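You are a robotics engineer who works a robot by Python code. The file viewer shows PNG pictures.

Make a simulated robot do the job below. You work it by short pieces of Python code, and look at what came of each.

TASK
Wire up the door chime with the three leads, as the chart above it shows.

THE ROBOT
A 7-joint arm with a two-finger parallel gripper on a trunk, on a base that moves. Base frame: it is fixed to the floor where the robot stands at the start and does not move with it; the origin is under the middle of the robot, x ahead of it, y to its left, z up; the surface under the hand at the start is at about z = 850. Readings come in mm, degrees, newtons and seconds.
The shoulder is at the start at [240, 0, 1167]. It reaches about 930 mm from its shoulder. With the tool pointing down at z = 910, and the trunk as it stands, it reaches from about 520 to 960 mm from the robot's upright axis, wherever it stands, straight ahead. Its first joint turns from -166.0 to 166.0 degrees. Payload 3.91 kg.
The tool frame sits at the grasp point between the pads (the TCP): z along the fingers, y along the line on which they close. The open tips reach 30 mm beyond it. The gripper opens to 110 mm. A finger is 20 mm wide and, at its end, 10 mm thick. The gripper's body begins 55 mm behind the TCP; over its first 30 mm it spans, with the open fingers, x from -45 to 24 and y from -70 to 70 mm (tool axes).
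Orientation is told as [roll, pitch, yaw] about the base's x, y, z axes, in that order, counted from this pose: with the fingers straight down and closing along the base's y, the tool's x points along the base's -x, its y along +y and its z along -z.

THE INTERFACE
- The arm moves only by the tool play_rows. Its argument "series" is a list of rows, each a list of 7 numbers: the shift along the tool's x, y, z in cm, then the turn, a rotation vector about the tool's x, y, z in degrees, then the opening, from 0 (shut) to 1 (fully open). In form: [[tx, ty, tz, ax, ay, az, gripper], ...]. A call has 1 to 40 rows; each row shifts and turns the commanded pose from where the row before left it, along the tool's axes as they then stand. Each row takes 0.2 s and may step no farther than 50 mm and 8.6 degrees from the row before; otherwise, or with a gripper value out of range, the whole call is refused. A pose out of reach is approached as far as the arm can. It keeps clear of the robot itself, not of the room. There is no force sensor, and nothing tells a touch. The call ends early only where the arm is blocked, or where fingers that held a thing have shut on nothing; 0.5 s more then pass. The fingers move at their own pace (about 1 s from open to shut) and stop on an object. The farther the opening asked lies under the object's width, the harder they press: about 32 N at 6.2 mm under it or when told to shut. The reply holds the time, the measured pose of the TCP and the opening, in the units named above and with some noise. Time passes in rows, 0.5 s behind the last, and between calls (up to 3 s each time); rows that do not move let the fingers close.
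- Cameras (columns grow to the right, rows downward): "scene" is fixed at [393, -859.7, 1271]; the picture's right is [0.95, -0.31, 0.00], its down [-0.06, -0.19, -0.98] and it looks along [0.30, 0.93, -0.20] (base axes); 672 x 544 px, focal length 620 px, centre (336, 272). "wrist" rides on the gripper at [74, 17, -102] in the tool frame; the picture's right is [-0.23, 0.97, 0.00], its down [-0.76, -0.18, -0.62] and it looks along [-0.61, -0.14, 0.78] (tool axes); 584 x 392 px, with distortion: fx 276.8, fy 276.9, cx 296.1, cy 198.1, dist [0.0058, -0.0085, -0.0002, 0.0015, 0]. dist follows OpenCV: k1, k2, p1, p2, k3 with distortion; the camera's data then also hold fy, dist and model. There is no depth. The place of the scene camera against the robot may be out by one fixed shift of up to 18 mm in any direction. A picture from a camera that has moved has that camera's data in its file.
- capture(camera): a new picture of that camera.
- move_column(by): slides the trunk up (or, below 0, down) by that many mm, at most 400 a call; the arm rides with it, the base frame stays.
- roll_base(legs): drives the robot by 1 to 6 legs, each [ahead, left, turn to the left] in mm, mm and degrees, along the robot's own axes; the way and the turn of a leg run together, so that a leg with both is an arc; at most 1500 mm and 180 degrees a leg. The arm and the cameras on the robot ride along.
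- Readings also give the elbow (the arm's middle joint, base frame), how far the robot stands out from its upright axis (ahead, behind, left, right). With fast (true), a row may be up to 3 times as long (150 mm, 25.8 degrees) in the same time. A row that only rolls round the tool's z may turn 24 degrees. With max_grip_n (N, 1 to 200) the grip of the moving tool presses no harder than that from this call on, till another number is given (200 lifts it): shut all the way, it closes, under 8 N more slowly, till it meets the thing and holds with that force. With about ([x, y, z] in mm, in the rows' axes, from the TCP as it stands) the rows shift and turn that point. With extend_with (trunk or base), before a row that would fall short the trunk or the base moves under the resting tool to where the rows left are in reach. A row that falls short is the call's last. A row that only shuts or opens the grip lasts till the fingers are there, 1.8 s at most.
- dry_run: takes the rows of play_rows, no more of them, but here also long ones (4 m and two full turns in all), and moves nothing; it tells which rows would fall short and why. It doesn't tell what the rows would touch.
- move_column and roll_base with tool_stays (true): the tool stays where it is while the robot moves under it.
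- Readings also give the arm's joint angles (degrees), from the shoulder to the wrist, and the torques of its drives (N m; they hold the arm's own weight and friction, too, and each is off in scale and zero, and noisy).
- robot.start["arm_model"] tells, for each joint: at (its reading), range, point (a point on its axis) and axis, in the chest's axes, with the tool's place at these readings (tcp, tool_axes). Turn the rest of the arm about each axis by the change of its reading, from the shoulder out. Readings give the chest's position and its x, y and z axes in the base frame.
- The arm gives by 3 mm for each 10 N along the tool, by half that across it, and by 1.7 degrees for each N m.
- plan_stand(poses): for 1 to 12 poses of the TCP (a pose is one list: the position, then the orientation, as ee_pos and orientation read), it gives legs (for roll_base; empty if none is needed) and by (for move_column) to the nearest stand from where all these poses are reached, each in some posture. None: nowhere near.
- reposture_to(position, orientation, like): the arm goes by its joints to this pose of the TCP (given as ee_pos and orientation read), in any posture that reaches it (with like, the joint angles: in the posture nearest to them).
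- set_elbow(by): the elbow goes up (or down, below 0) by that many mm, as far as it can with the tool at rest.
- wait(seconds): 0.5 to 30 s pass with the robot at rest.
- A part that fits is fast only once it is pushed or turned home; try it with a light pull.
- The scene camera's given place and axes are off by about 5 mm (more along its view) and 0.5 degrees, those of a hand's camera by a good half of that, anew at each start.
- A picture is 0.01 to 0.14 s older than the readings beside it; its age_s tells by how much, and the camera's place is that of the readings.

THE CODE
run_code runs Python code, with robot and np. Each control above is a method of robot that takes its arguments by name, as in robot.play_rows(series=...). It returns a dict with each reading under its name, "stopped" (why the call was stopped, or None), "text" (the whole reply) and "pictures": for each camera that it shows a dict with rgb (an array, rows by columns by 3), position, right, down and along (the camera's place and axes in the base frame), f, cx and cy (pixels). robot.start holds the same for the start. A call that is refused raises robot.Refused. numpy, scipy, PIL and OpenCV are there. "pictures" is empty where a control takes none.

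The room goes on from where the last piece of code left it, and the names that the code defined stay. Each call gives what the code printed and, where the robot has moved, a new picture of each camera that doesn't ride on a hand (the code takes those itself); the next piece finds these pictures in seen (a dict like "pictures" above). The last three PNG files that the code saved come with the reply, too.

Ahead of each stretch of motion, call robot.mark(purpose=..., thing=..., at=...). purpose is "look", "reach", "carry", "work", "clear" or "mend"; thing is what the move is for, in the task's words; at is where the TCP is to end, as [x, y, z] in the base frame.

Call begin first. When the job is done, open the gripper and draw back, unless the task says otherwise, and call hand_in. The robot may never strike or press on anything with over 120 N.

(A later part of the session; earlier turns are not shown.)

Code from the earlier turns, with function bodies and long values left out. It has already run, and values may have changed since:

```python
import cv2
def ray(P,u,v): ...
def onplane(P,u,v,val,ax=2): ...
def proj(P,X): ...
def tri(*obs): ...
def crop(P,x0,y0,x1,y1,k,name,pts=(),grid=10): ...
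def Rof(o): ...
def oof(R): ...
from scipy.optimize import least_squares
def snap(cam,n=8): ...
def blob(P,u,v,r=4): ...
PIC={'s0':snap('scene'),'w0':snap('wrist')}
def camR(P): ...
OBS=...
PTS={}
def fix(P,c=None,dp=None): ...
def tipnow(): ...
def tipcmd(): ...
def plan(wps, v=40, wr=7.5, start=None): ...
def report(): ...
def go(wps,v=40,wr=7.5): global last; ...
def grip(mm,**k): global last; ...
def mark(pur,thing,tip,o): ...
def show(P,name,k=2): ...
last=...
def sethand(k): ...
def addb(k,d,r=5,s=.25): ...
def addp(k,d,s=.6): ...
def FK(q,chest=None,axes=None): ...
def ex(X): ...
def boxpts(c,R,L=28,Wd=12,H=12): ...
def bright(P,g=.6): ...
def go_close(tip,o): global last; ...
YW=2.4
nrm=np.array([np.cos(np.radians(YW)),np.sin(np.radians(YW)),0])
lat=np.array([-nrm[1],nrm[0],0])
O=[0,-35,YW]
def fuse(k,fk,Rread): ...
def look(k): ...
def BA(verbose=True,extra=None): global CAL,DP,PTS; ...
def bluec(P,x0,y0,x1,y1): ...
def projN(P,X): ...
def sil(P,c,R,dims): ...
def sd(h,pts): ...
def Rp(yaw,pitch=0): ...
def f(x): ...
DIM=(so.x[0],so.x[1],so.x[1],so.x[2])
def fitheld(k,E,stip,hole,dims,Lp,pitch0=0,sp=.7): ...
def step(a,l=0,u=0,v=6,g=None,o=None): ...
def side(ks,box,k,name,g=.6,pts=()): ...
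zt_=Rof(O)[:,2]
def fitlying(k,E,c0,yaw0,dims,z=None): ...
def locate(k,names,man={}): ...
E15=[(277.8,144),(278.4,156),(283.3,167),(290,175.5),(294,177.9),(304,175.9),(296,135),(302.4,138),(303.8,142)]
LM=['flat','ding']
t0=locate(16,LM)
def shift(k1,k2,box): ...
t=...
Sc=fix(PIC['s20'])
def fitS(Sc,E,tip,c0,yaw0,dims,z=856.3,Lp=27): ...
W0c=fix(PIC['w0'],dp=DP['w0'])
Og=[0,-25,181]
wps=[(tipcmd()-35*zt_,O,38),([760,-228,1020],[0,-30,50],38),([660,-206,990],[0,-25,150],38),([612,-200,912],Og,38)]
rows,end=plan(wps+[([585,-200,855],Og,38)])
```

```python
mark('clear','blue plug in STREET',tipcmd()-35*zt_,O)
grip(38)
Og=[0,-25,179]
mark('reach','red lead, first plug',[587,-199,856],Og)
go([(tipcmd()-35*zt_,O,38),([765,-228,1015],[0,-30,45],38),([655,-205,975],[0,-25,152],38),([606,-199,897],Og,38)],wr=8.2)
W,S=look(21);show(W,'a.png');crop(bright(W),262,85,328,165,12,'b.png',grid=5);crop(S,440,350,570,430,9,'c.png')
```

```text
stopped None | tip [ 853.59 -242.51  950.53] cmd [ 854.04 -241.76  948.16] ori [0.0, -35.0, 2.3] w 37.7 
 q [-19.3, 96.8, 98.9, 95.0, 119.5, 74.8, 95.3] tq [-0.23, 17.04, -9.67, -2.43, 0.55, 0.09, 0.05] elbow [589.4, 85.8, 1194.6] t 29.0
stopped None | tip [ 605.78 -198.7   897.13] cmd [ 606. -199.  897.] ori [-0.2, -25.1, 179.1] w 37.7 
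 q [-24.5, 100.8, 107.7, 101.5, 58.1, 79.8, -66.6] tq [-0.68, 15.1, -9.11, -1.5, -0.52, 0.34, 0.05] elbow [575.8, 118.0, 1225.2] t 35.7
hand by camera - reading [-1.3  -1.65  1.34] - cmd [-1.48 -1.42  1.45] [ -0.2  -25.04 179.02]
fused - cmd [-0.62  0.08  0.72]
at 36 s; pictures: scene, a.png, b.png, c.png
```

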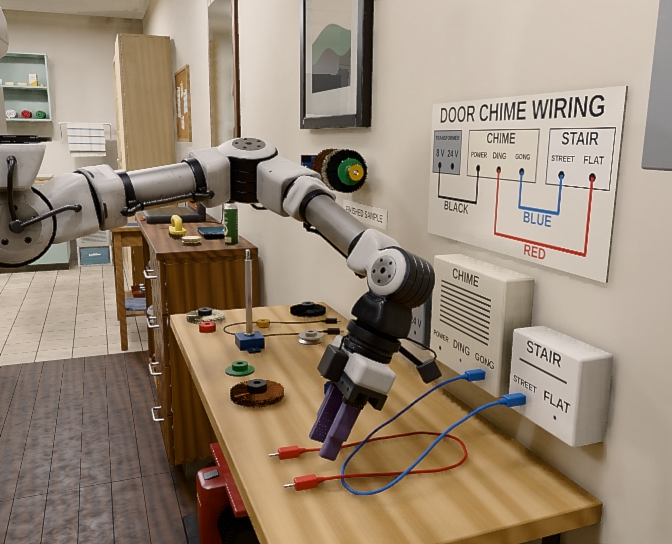

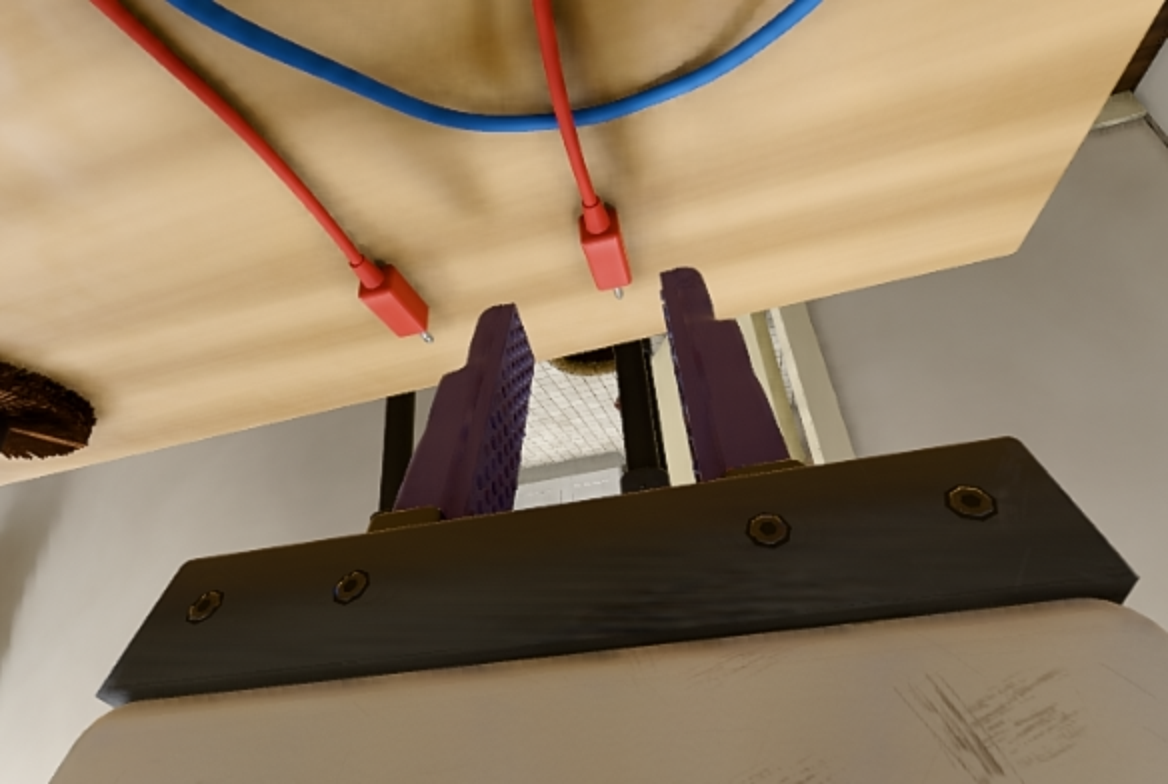

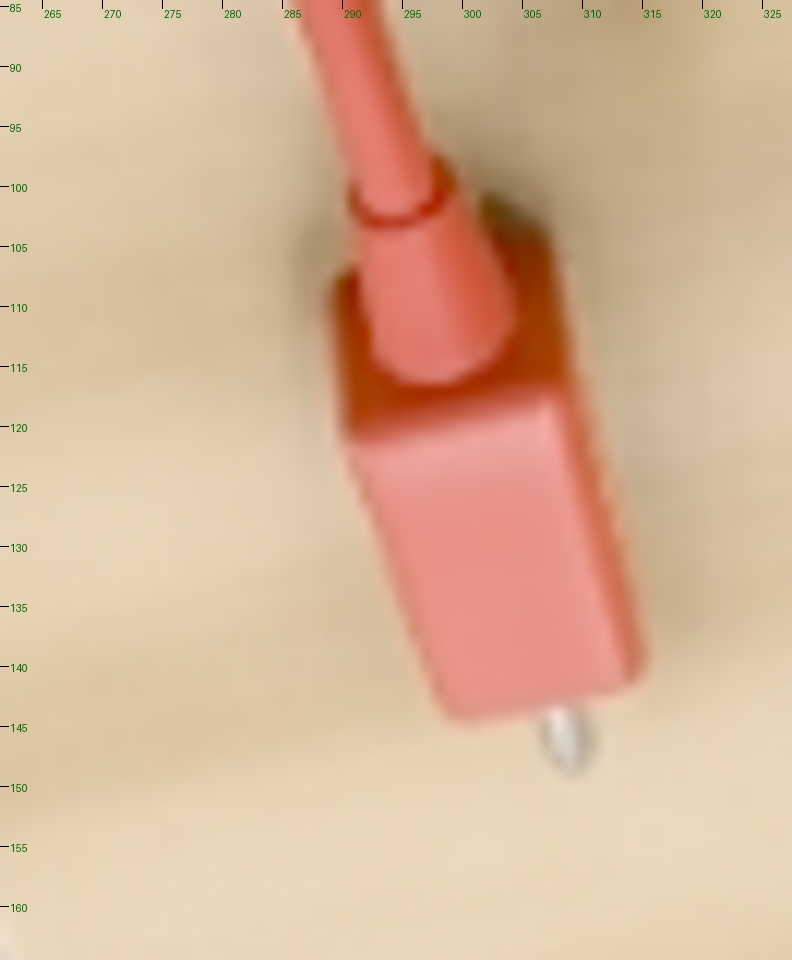

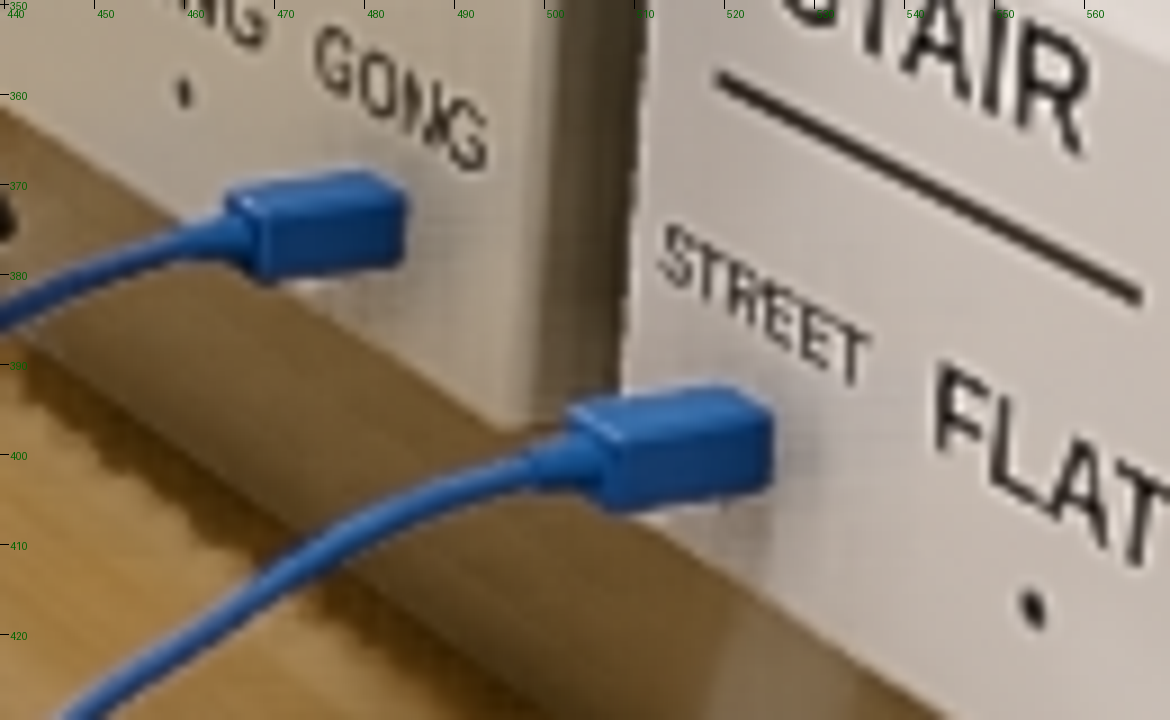

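```python
def gap(k,E,hole,dims=None):
    dims=dims or DIM;Sc=fix(PIC[k]);H=PTS[hole];soff=np.array([o[2:4] for o in OBS if o[0]=='s0' and o[1]==hole][0])-proj(Sc,H)
    s_=least_squares(lambda x:sd(sil(Sc,H-nrm*x[0]+[0,0,x[1]-10],Rp(YW),dims),np.array(E)-soff),[14,10],diff_step=1e-3);print(hole,'gap',s_.x[0]-dims[0]/2,'dz',s_.x[1]-10,s_.fun)
gap('s21',[(464.6,371.5),(472,369.2),(480,368.4),(484.7,373),(484.5,378),(477,380),(470,380.7),(465.5,378.5)],'gong')
gap('s21',[(502.6,396),(511,393.3),(520,392.6),(525.4,397),(525.4,402),(517,405.4),(509,406.4),(504,404)],'street')
x=fitlying(21,[(289,110),(290,120),(293,130),(297.5,142),(302,144.6),(312,142.5),(315.3,138),(313,127),(308.5,110),(307.5,105)],(587,-199),180,DIM)
Wc=fix(W);print(onplane(Wc,309.3,148.3,855.9),tri((Wc,309.3,148.3),(fix(S),283,485.5)))
```

```text
gong gap -0.40702889643108264 dz 0.5168782343553531 [-0.28 -0.24 -0.52 -0.37 -0.19  0.02 -0.31 -0.49]
street gap -0.24489535999924072 dz 0.19484642475248393 [-0.01 -0.18 -0.65 -0.17  0.22 -0.05 -0.4  -0.41]
lying [ 582.93 -202.24  179.41] cost 17.22004986765262
[ 556.07 -201.98  855.9 ] (array([ 558.75, -201.89,  858.63]), [0.69, 0.69])
at 36 s; pictures: none, as the robot has not moved
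```

```python
Og=[0,-25,179.4]
go([([584.6,-202.1,855.2],Og,38)],v=22)
W,S=look(22);crop(bright(W),255,110,345,200,11,'a.png',grid=5)
```

```text
stopped None | tip [ 584.83 -201.51  855.26] cmd [ 584.6 -202.1  855.2] ori [-0.1, -25.2, 179.4] w 37.7 
 q [-23.8, 97.9, 111.4, 104.1, 61.8, 74.9, -69.2] tq [-0.9, 15.66, -8.69, -0.64, -0.41, 0.24, -0.05] elbow [581.6, 115.1, 1207.0] t 37.0
hand by camera - reading [-2.98 -1.65  0.4 ] - cmd [-2.66 -1.12  0.42] [ -0.19 -25.17 179.43]
fused - cmd [-0.83  0.12  0.09]
at 37 s; pictures: scene, a.png
```

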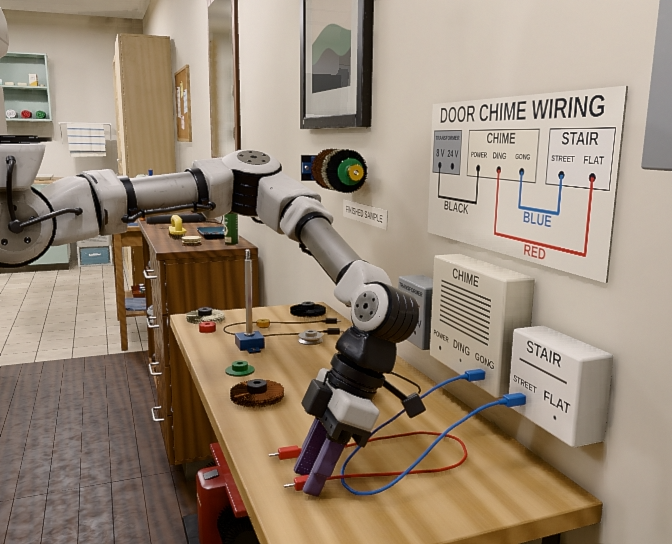

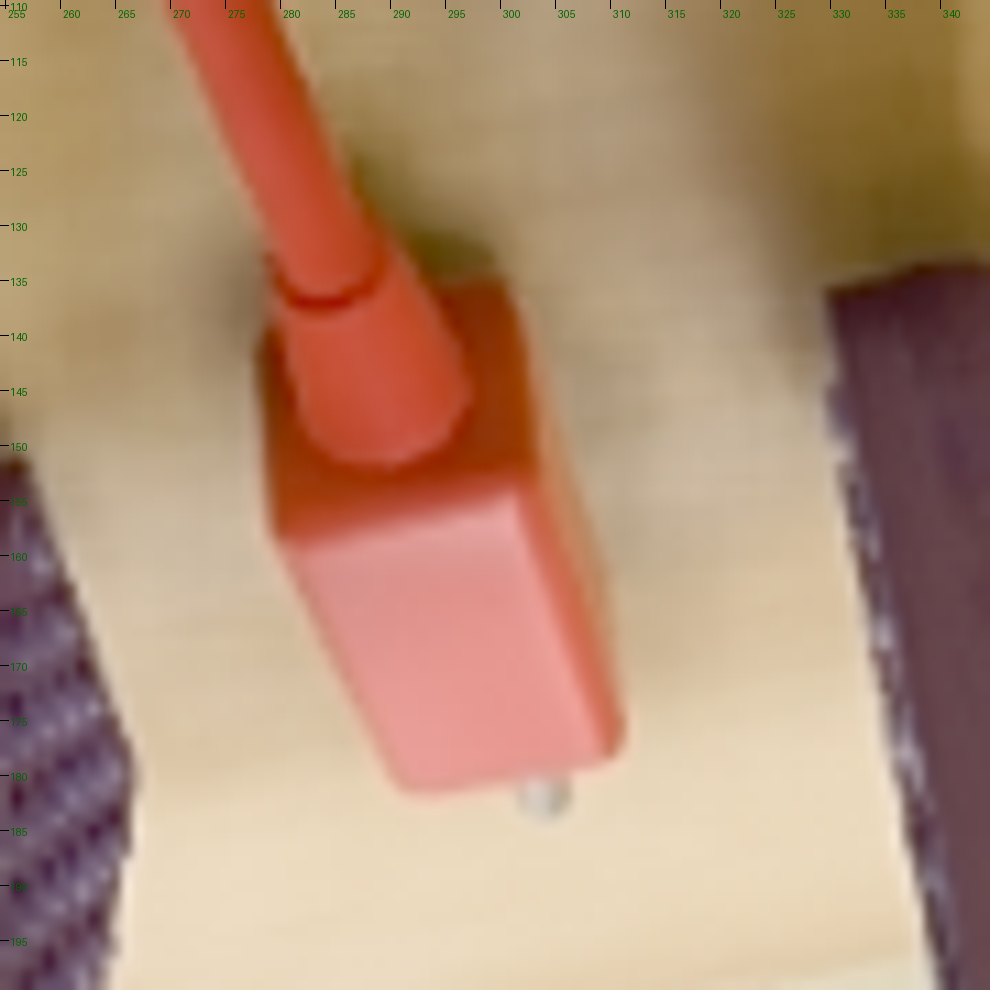

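```python
E22=[(277.7,143),(279,156),(284,168),(289.3,179),(294,181.8),(307,179.2),(311.3,174),(308,158),(303,142),(301.5,137),(297,135.2)]
x=fitlying(22,E22,(584,-202),180,DIM,856.3);print(W['ee']+30*W['R'][:,2])
grip(0)
W,S=look(23)
O=[0,-25,YW];H=PTS['flat']
assert 10.5<last['grip_width']<13.5
mark('carry','red lead, first plug, to STAIR FLAT',H-13*nrm,O)
go([([596,-208,925],[0,-25,172],0),([660,-255,1010],[0,-25,115],0),([725,-295,1020],[0,-25,45],0)],v=30,wr=8)
W,S=look(24);show(W,'a.png');side(['w23','w24'],(268,122,316,192),12,'b.png');crop(S,250,280,600,540,4,'c.png',grid=20)
```

```text
lying [ 584.09 -201.37  179.27] cost 53.751079189330596
[ 583.69 -201.9   855.33]
stopped None | tip [ 584.88 -201.51  855.33] cmd [ 584.6 -202.1  855.2] ori [-0.1, -25.1, 179.4] w 11.9 
 q [-23.8, 97.9, 111.4, 104.1, 61.8, 74.9, -69.2] tq [-0.43, 14.81, -8.86, -1.35, -0.51, 0.35, 0.02] elbow [581.6, 115.1, 1207.0] t 38.0
hand by camera - reading [-2.96 -1.59  0.46] - cmd [-2.64 -1.05  0.57] [ -0.18 -25.15 179.44]
fused - cmd [-0.84  0.14  0.19]
stopped None | tip [ 722.22 -295.93 1019.63] cmd [ 725. -295. 1020.] ori [0.2, -25.1, 45.0] w 12.0 
 q [-3.5, 108.9, 99.5, 90.8, 90.3, 97.0, 50.4] tq [-0.88, 17.07, -8.95, -3.27, 0.38, 0.4, 0.03] elbow [585.7, -14.6, 1280.5] t 42.7
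hand by camera - reading [0.63 2.55 0.26] - cmd [-2.11  1.52 -0.13] [  0.22 -25.05  45.  ]
fused - cmd [-1.82  0.72 -0.26]
at 43 s; pictures: scene, a.png, b.png, c.png
```

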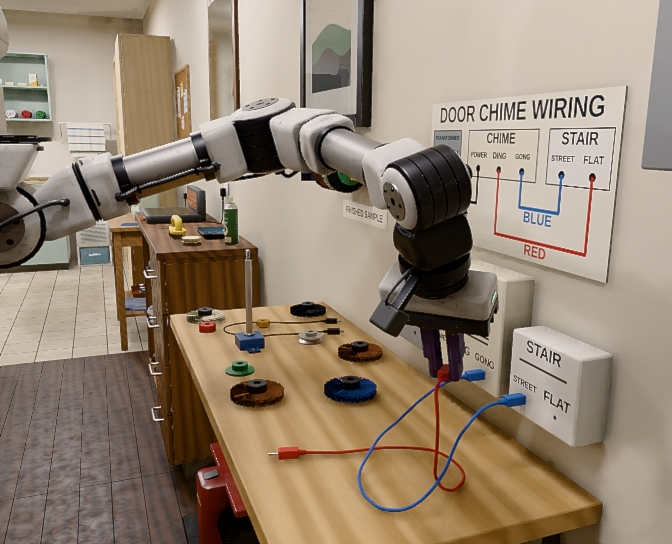

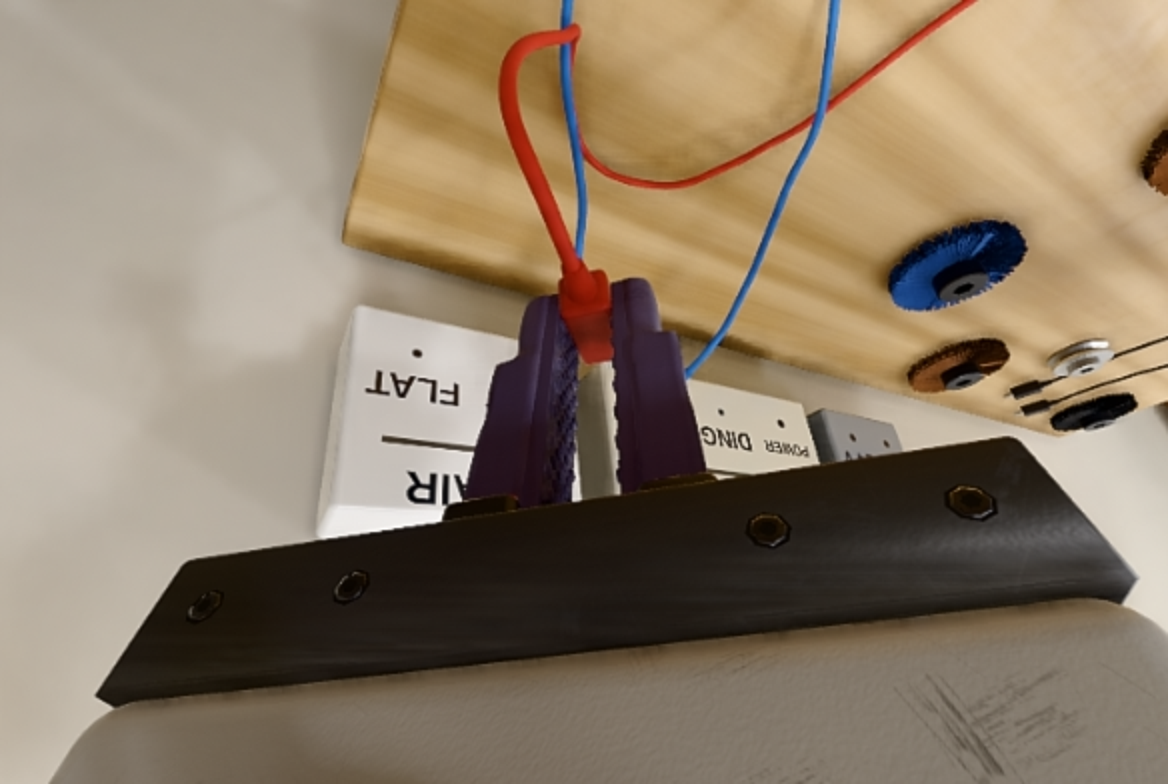

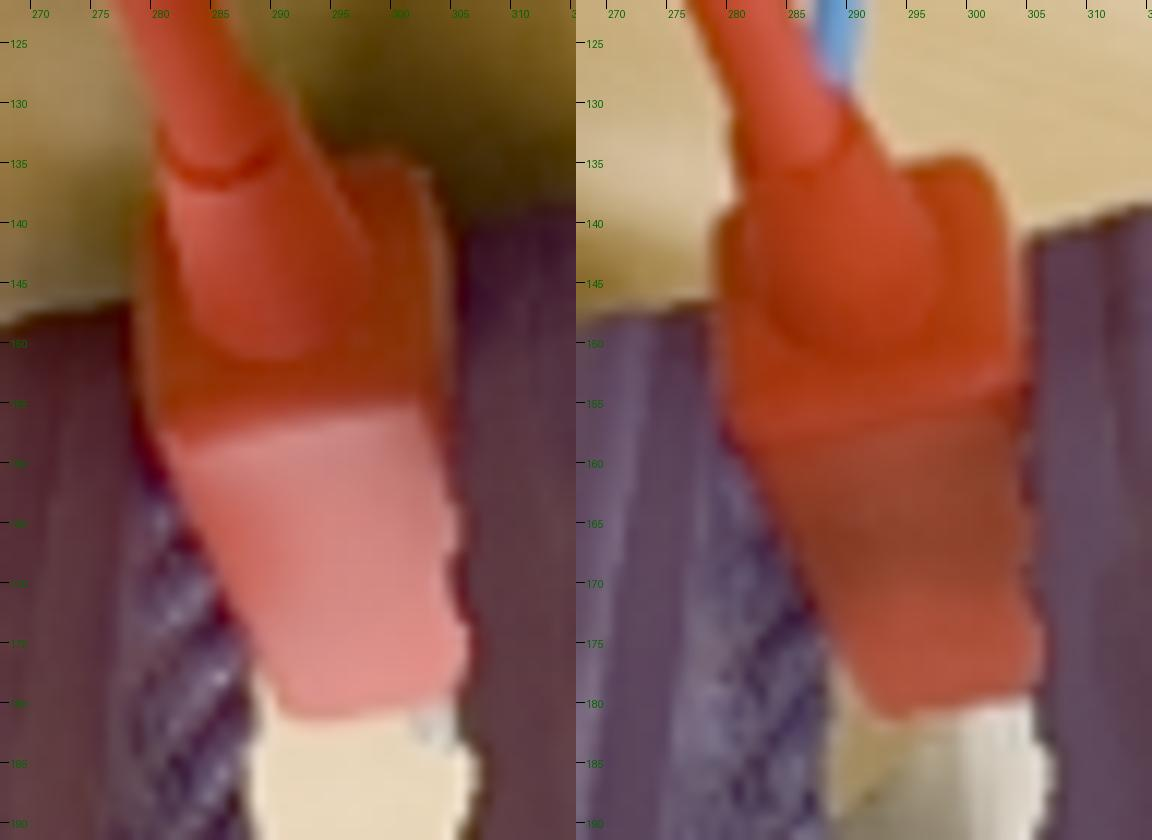

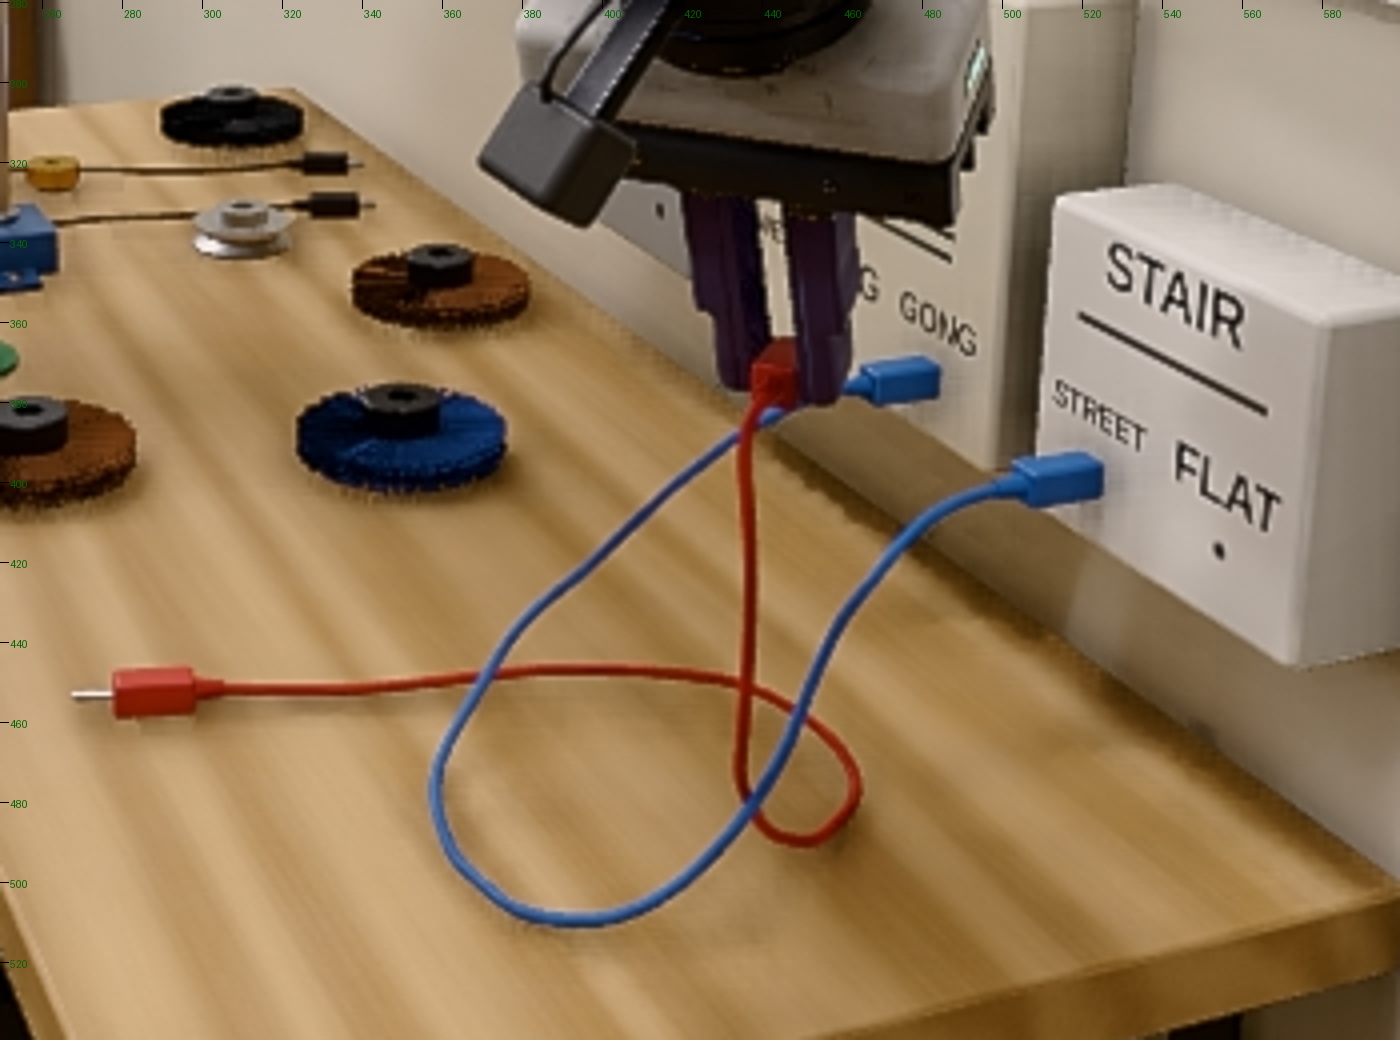

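```python
go([([785,-302,975],[0,-25,12],0),(H-37*nrm+.3*lat+[0,0,-1.5],O,0)],v=25)
W,S=look(25);show(W,'a.png');crop(bright(W),268,122,316,198,13,'b.png',grid=5);crop(S,532,407,562,427,30,'c.png',grid=1)
```

```text
stopped None | tip [ 830.71 -299.76  948.93] cmd [ 831.45 -301.43  948.85] ori [0.1, -25.1, 2.2] w 12.0 
 q [-9.4, 101.2, 103.4, 85.4, 103.0, 73.0, 97.8] tq [-0.59, 18.06, -8.72, -2.27, 0.5, 0.09, 0.01] elbow [595.7, 25.4, 1229.4] t 44.9
hand by camera - reading [0.01 0.15 0.67] - cmd [-0.77  1.8   0.74] [  0.03 -25.29   2.46]
fused - cmd [-0.93  1.98  0.13]
at 45 s; pictures: scene, a.png, b.png, c.png
```

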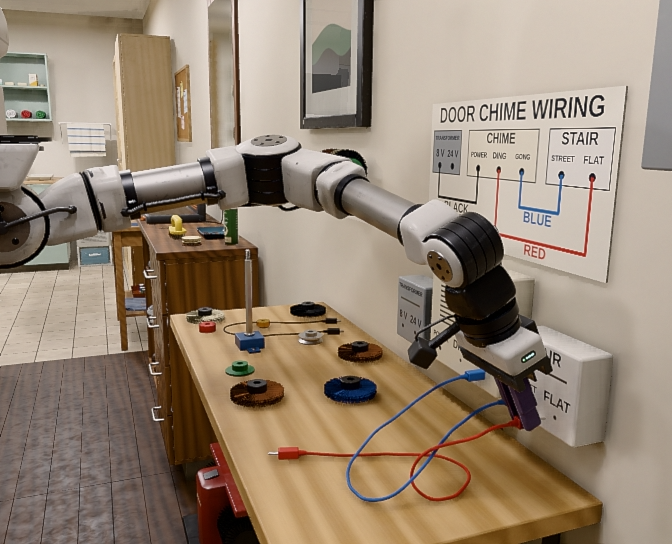

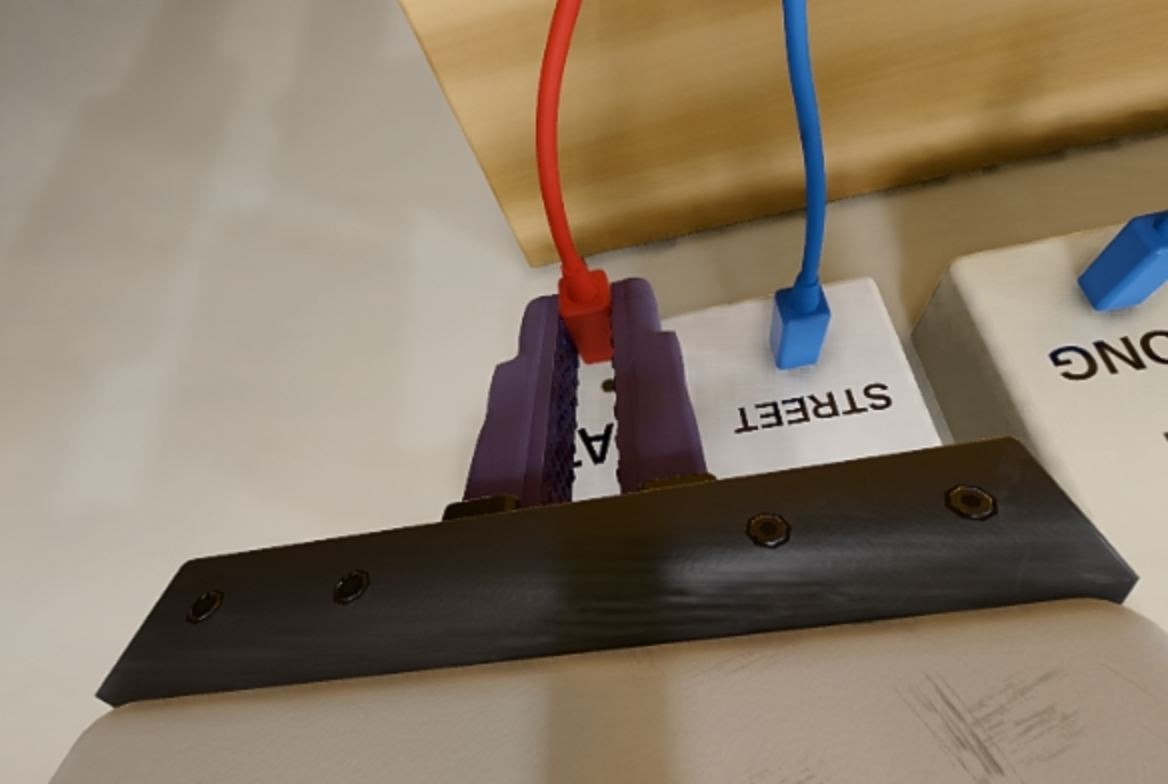

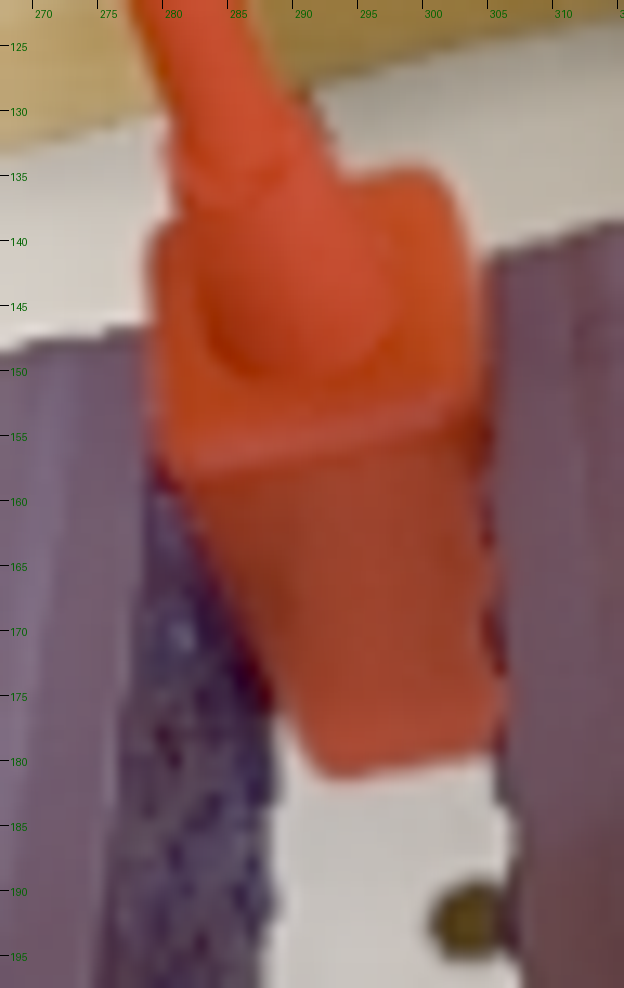

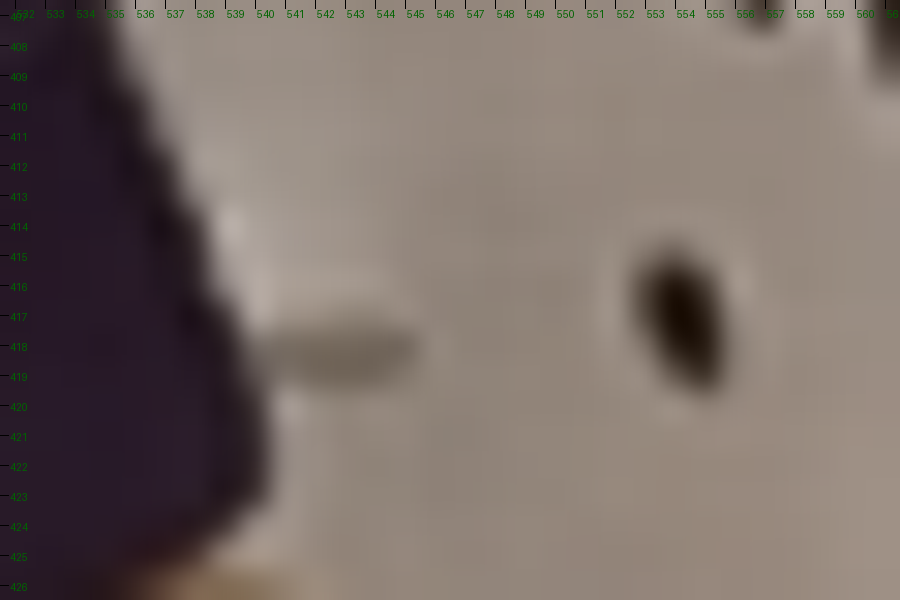

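```python
locate(25,[],dict(flat=(304.0,192.3)))
E25=[(278.8,143),(279.6,155),(284.5,168),(290.3,179),(295,181.4),(304,179.7),(297,134.3),(302.4,137),(303.8,142)]
d=fitheld(25,E25,(545.4,417.9),'flat',DIM,26)
def pintri(k,wt,st,hole):
    k=str(k);Wc=fix(PIC['w'+k],dp=DP['w'+k]);Sc=fix(PIC['s'+k]);H=PTS[hole];soff=np.array([o[2:4] for o in OBS if o[0]=='s0' and o[1]==hole][0])-proj(Sc,H)
    tp,r=tri((Wc,*wt),(Sc,*(st-soff)));d=H-tp;print('tri: along %.2f lat %.2f up %.2f'%(d@nrm,d@lat,d[2]),r)
pintri(25,(305.1,182.3),(545.4,417.9),'flat')
```

```text
located ['flat'] [ 0.41  0.12 -0.01 -0.01  0.03  0.  ] res [0.07 0.02]
tip seen [ 830.74 -298.97  949.19] minus cmd [-0.71  2.46  0.35]
wrist only [ 2.49  0.02 -1.1   2.48  0.32] cost 17.7 to hole: along 9.27 lat -2.30 up 2.57 scene px [546.57 419.55]
scene [0.77 0.28 0.17 2.74 0.15] cost 34.3 to hole: along 10.97 lat -2.74 up 1.22 scene px [545.26 418.56]
tri: along 10.90 lat -2.83 up 0.71 [0.29, 0.29]
at 45 s; pictures: none, as the robot has not moved
```

```python
step(8,-2.5,1.0)
W,S=look(26)
crop(bright(W,.8),284,168,316,198,24,'a.png',grid=2);crop(S,532,407,562,427,30,'b.png',grid=1)
```

```text
stopped None | tip [ 838.51 -303.31  949.78] cmd [ 839.54 -303.59  949.85] ori [0.1, -25.3, 2.4] w 12.0 
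 q [-8.5, 100.9, 103.4, 83.1, 102.7, 72.9, 99.1] tq [0.02, 18.15, -9.32, -2.81, 0.53, 0.16, 0.03] elbow [597.0, 18.8, 1229.6] t 45.7
hand by camera - reading [-0.    0.87 -0.76] - cmd [-1.18  1.09 -0.9 ] [  0.08 -25.07   2.53]
fused - cmd [-1.09  1.12 -0.44]
at 46 s; pictures: scene, a.png, b.png
```

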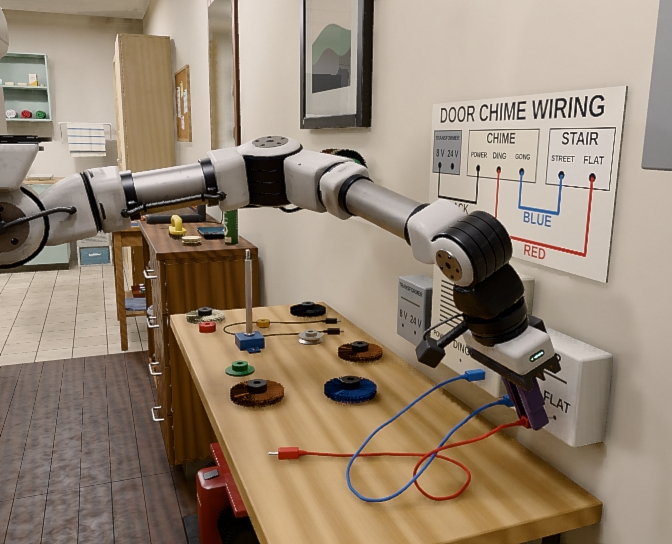

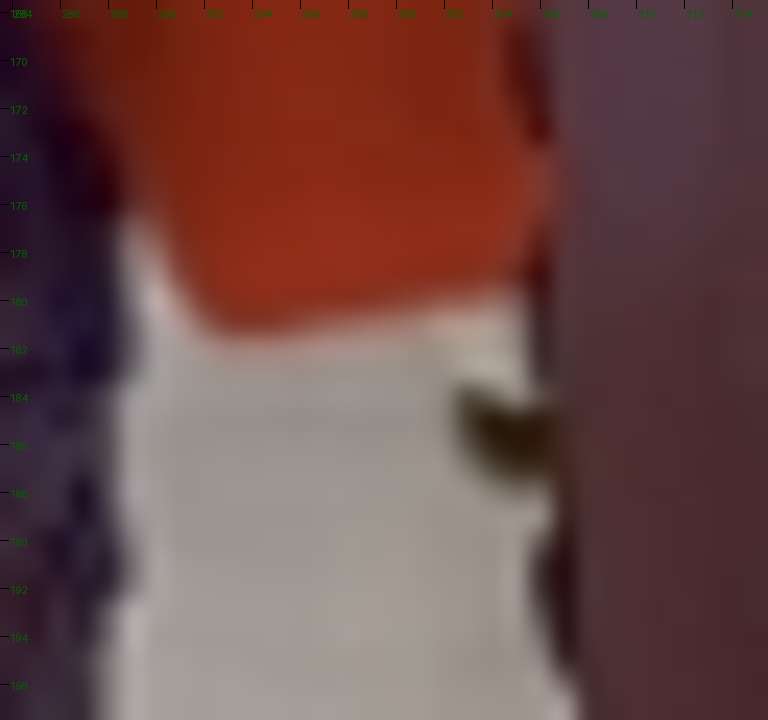

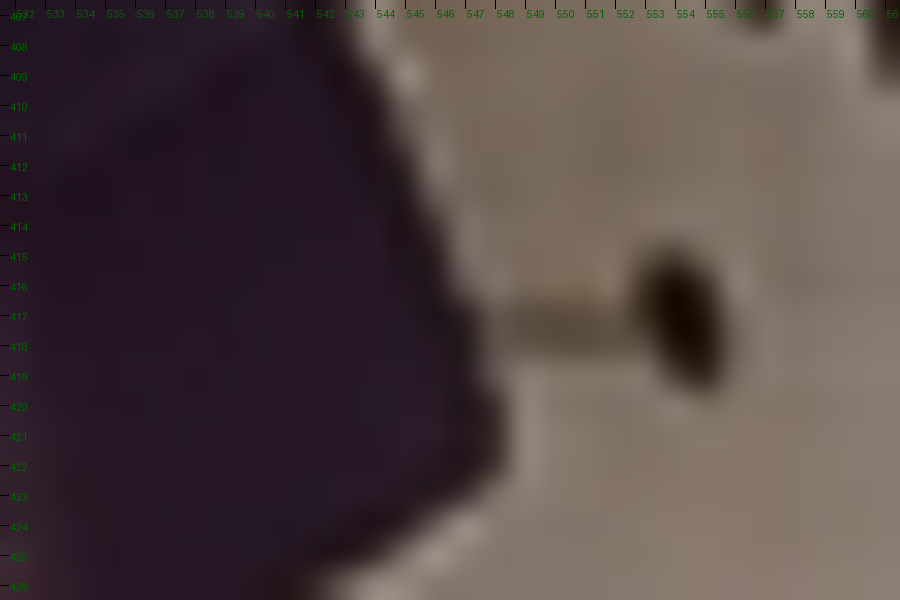

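```python
def ftip(k): P=PIC['w'+str(k)];return P['ee']+30*P['R'][:,2]
mark('work','press red plug into STAIR FLAT',tipcmd()+18*nrm,O)
step(10,0,.1,v=3.5);look(27);a=(ftip(27)-ftip(26))@nrm;print('advance',a)
if a>6:
    step(12,0,0,v=4);look(28);print('advance',(ftip(28)-ftip(26))@nrm)
    side(['w26','w28'],(268,122,316,192),10,'a.png',pts=E25);side(['s27','s28'],(520,398,565,435),16,'b.png')
```

```text
stopped None | tip [ 847.51 -301.14  950.19] cmd [ 849.53 -303.17  949.95] ori [0.4, -24.9, 2.5] w 12.0 
 q [-7.8, 100.5, 103.5, 80.6, 102.1, 72.8, 100.9] tq [-0.28, 20.27, -9.75, -2.74, 1.25, -0.76, 0.05] elbow [598.7, 15.1, 1226.6] t 47.1
hand by camera - reading [ 0.25  0.25 -0.48] - cmd [-1.72  2.05 -0.21] [  0.32 -24.84   2.51]
fused - cmd [-1.72  2.01 -0.32]
advance 9.258932015952814
stopped None | tip [ 855.17 -302.17  950.28] cmd [ 861.52 -302.67  949.95] ori [0.4, -24.4, 2.4] w 12.0 
 q [-7.1, 100.1, 103.5, 78.2, 101.5, 72.7, 102.9] tq [-0.57, 21.36, -10.22, -5.96, 2.45, -1.48, 0.15] elbow [595.8, 10.4, 1223.3] t 48.5
hand by camera - reading [ 1.13  0.66 -1.11] - cmd [-4.93  0.96 -0.65] [  0.37 -24.46   2.43]
fused - cmd [-5.78  0.51 -0.13]
advance 16.931584984031062
at 48 s; pictures: scene, a.png, b.png
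```

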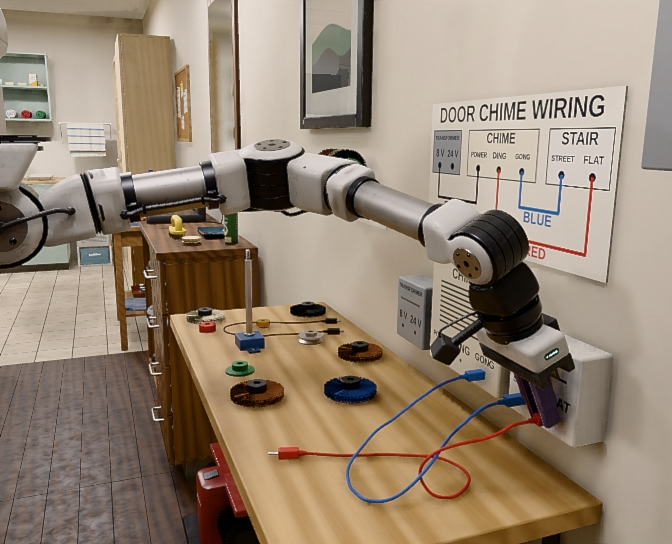

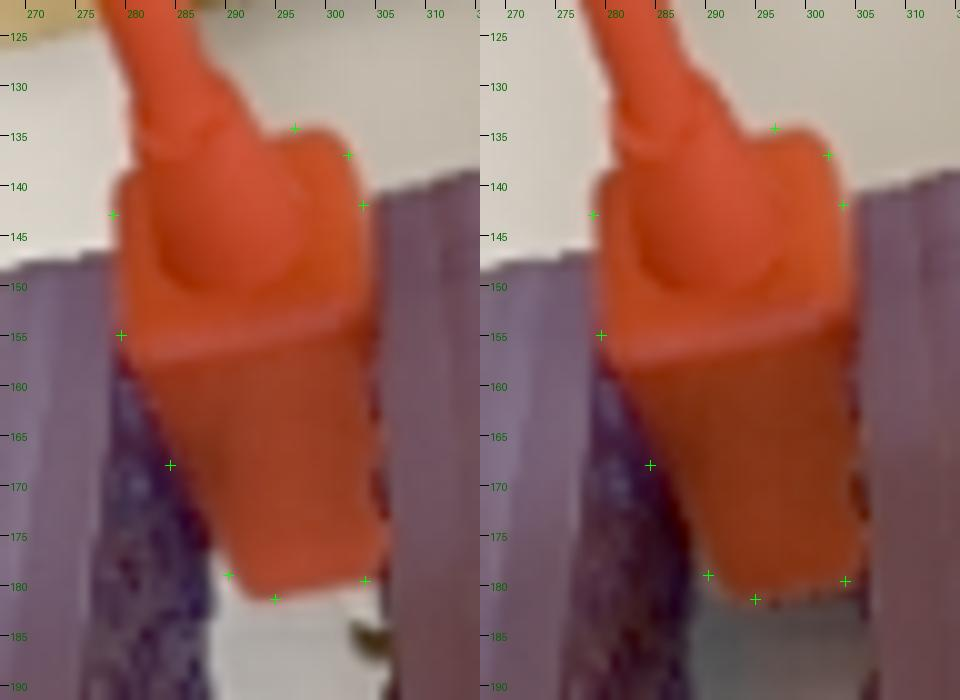

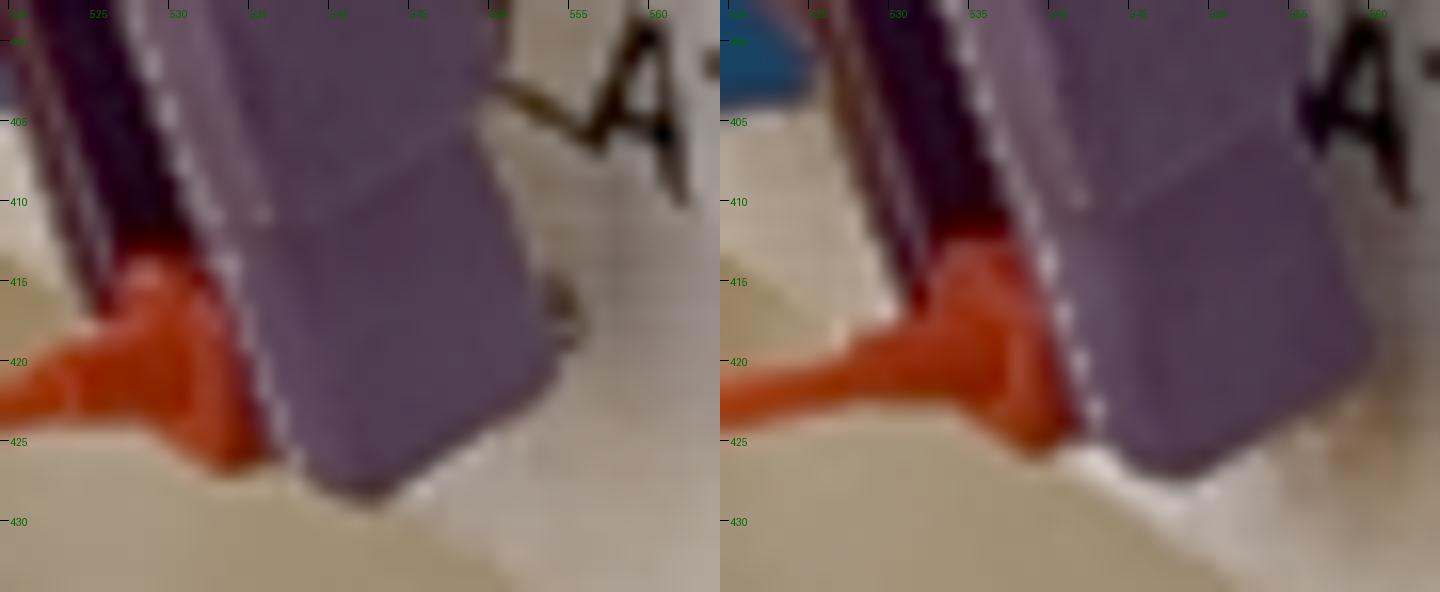

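```python
bx=(528,416,556,431)
step(2,0,0,v=3);look(29);s_=shift('s28','s29',bx);print(s_)
if abs(s_[0])<.6:
    mark('work','light pull on red plug in FLAT',tipcmd()-8*nrm,O)
    step(-8.2,0,0,v=4);look(30);print(shift('s29','s30',bx))
    crop(PIC['s30'],255,435,335,475,14,'a.png',grid=5);crop(PIC['s30'],250,330,600,540,4,'c.png',grid=20)
```

```text
stopped None | tip [ 855.23 -302.27  950.36] cmd [ 863.52 -302.59  949.95] ori [0.4, -24.3, 2.4] w 12.0 
 q [-6.9, 100.0, 103.5, 77.7, 101.3, 72.8, 103.1] tq [-2.33, 22.31, -9.67, -7.68, 3.57, -2.22, 0.16] elbow [597.6, 9.6, 1220.0] t 48.9
hand by camera - reading [-0.56  0.43  0.41] - cmd [-8.51  0.55  0.97] [  0.65 -24.36   2.52]
fused - cmd [-8.07  0.56  0.11]
[ 0.11 -0.01]
stopped None | tip [ 855.31 -302.14  950.03] cmd [ 855.33 -302.93  949.95] ori [0.2, -25.1, 2.5] w 12.0 
 q [-7.4, 100.2, 103.6, 79.0, 102.2, 72.4, 102.0] tq [0.96, 18.72, -8.83, -1.86, 0.27, -0.51, 0.1] elbow [597.7, 10.8, 1225.5] t 50.0
hand by camera - reading [ 0.26 -0.39 -1.08] - cmd [ 0.2   0.27 -1.01] [  0.19 -25.13   2.56]
fused - cmd [ 0.39  0.67 -0.8 ]
[-0.04  0.29]
at 50 s; pictures: scene, a.png, c.png
```

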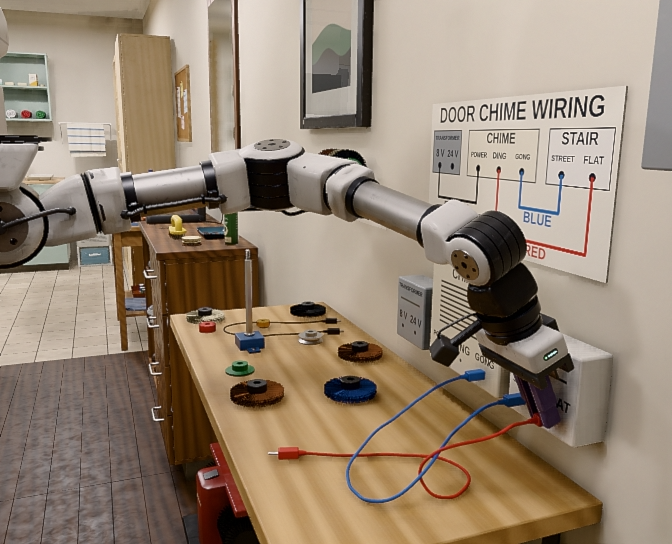

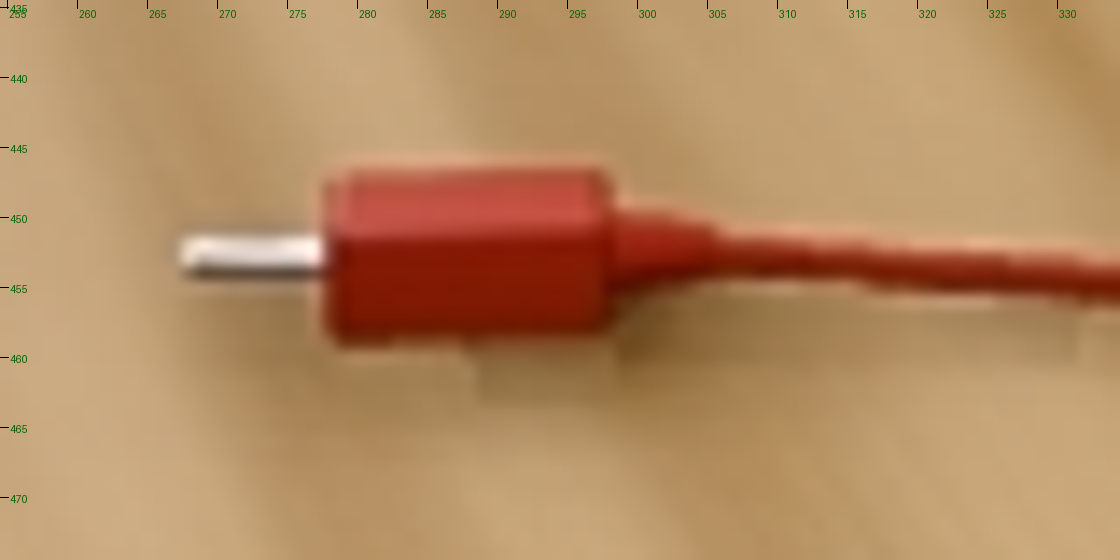

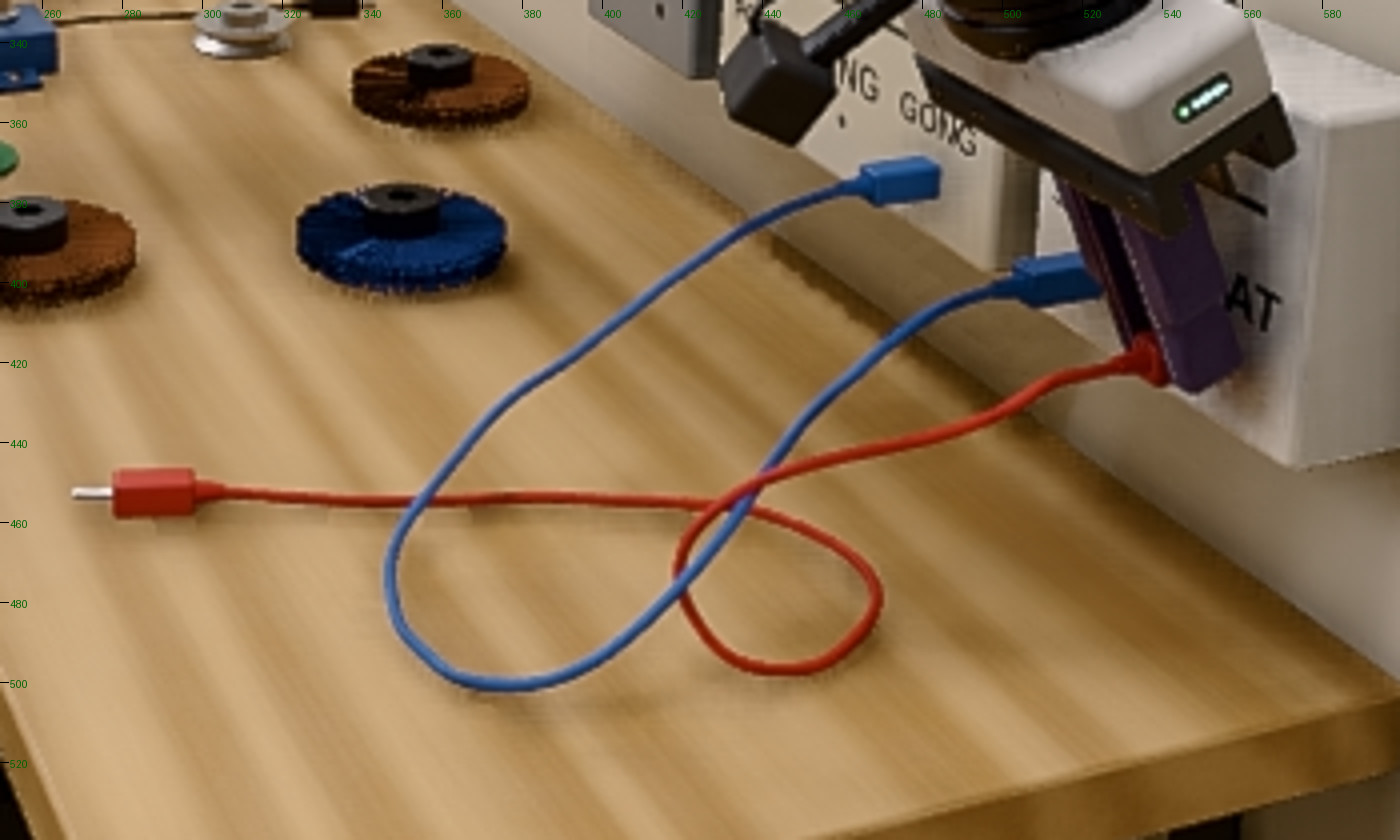

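```python
rA=fitS(fix(PIC['s30']),[(277.7,450),(282,446.8),(294,446.4),(298.3,449),(298.2,456),(294,458.5),(282,459.2),(277.7,457)],(267.2,453),(585,-120),165,DIM)
cA=np.r_[rA[:2]+[-3.2,-4],855.2];Og=[0,-25,rA[2]];zt_=Rof(O)[:,2];print(cA,Og)
assert 150<rA[2]<172
mark('clear','red plug in FLAT',tipcmd()-35*zt_,O)
grip(38)
mark('reach','red lead, second plug',cA,Og)
go([(tipcmd()-35*zt_-4*nrm,O,38),([765,-262,1015],[0,-25,45],38),([655,-160,975],[0,-25,135],38),(cA-45*Rof(Og)[:,2],Og,38)],wr=8.2)
W,S=look(31);show(W,'a.png');crop(bright(W),262,85,328,165,12,'b.png',grid=5);crop(S,520,400,570,435,20,'c.png',grid=5)
```

```text
[ 585.19 -119.4   165.89] 7.958368816716601
[ 581.99 -123.4   855.2 ] [0, -25, np.float64(165.8900490596259)]
stopped None | tip [ 854.67 -302.57  948.71] cmd [ 855.33 -302.93  949.95] ori [-0.2, -25.0, 2.4] w 37.9 
 q [-7.7, 100.2, 103.5, 79.3, 102.1, 72.0, 102.1] tq [-0.38, 18.54, -8.72, -2.02, 0.43, 0.02, 0.12] elbow [595.7, 8.9, 1222.6] t 51.0
stopped None | tip [ 599.02 -128.04  897.06] cmd [ 600.44 -128.03  895.98] ori [-0.1, -25.2, 165.9] w 37.9 
 q [-32.2, 101.5, 107.5, 107.3, 62.4, 84.5, -53.1] tq [0.28, 14.5, -8.31, -1.22, -0.42, 0.38, 0.05] elbow [556.8, 161.3, 1228.8] t 57.2
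hand by camera - reading [-1.48  0.7  -0.59] - cmd [-2.81  0.62  0.44] [ -0.03 -25.15 165.92]
fused - cmd [-2.17  0.32  0.61]
at 57 s; pictures: scene, a.png, b.png, c.png
```

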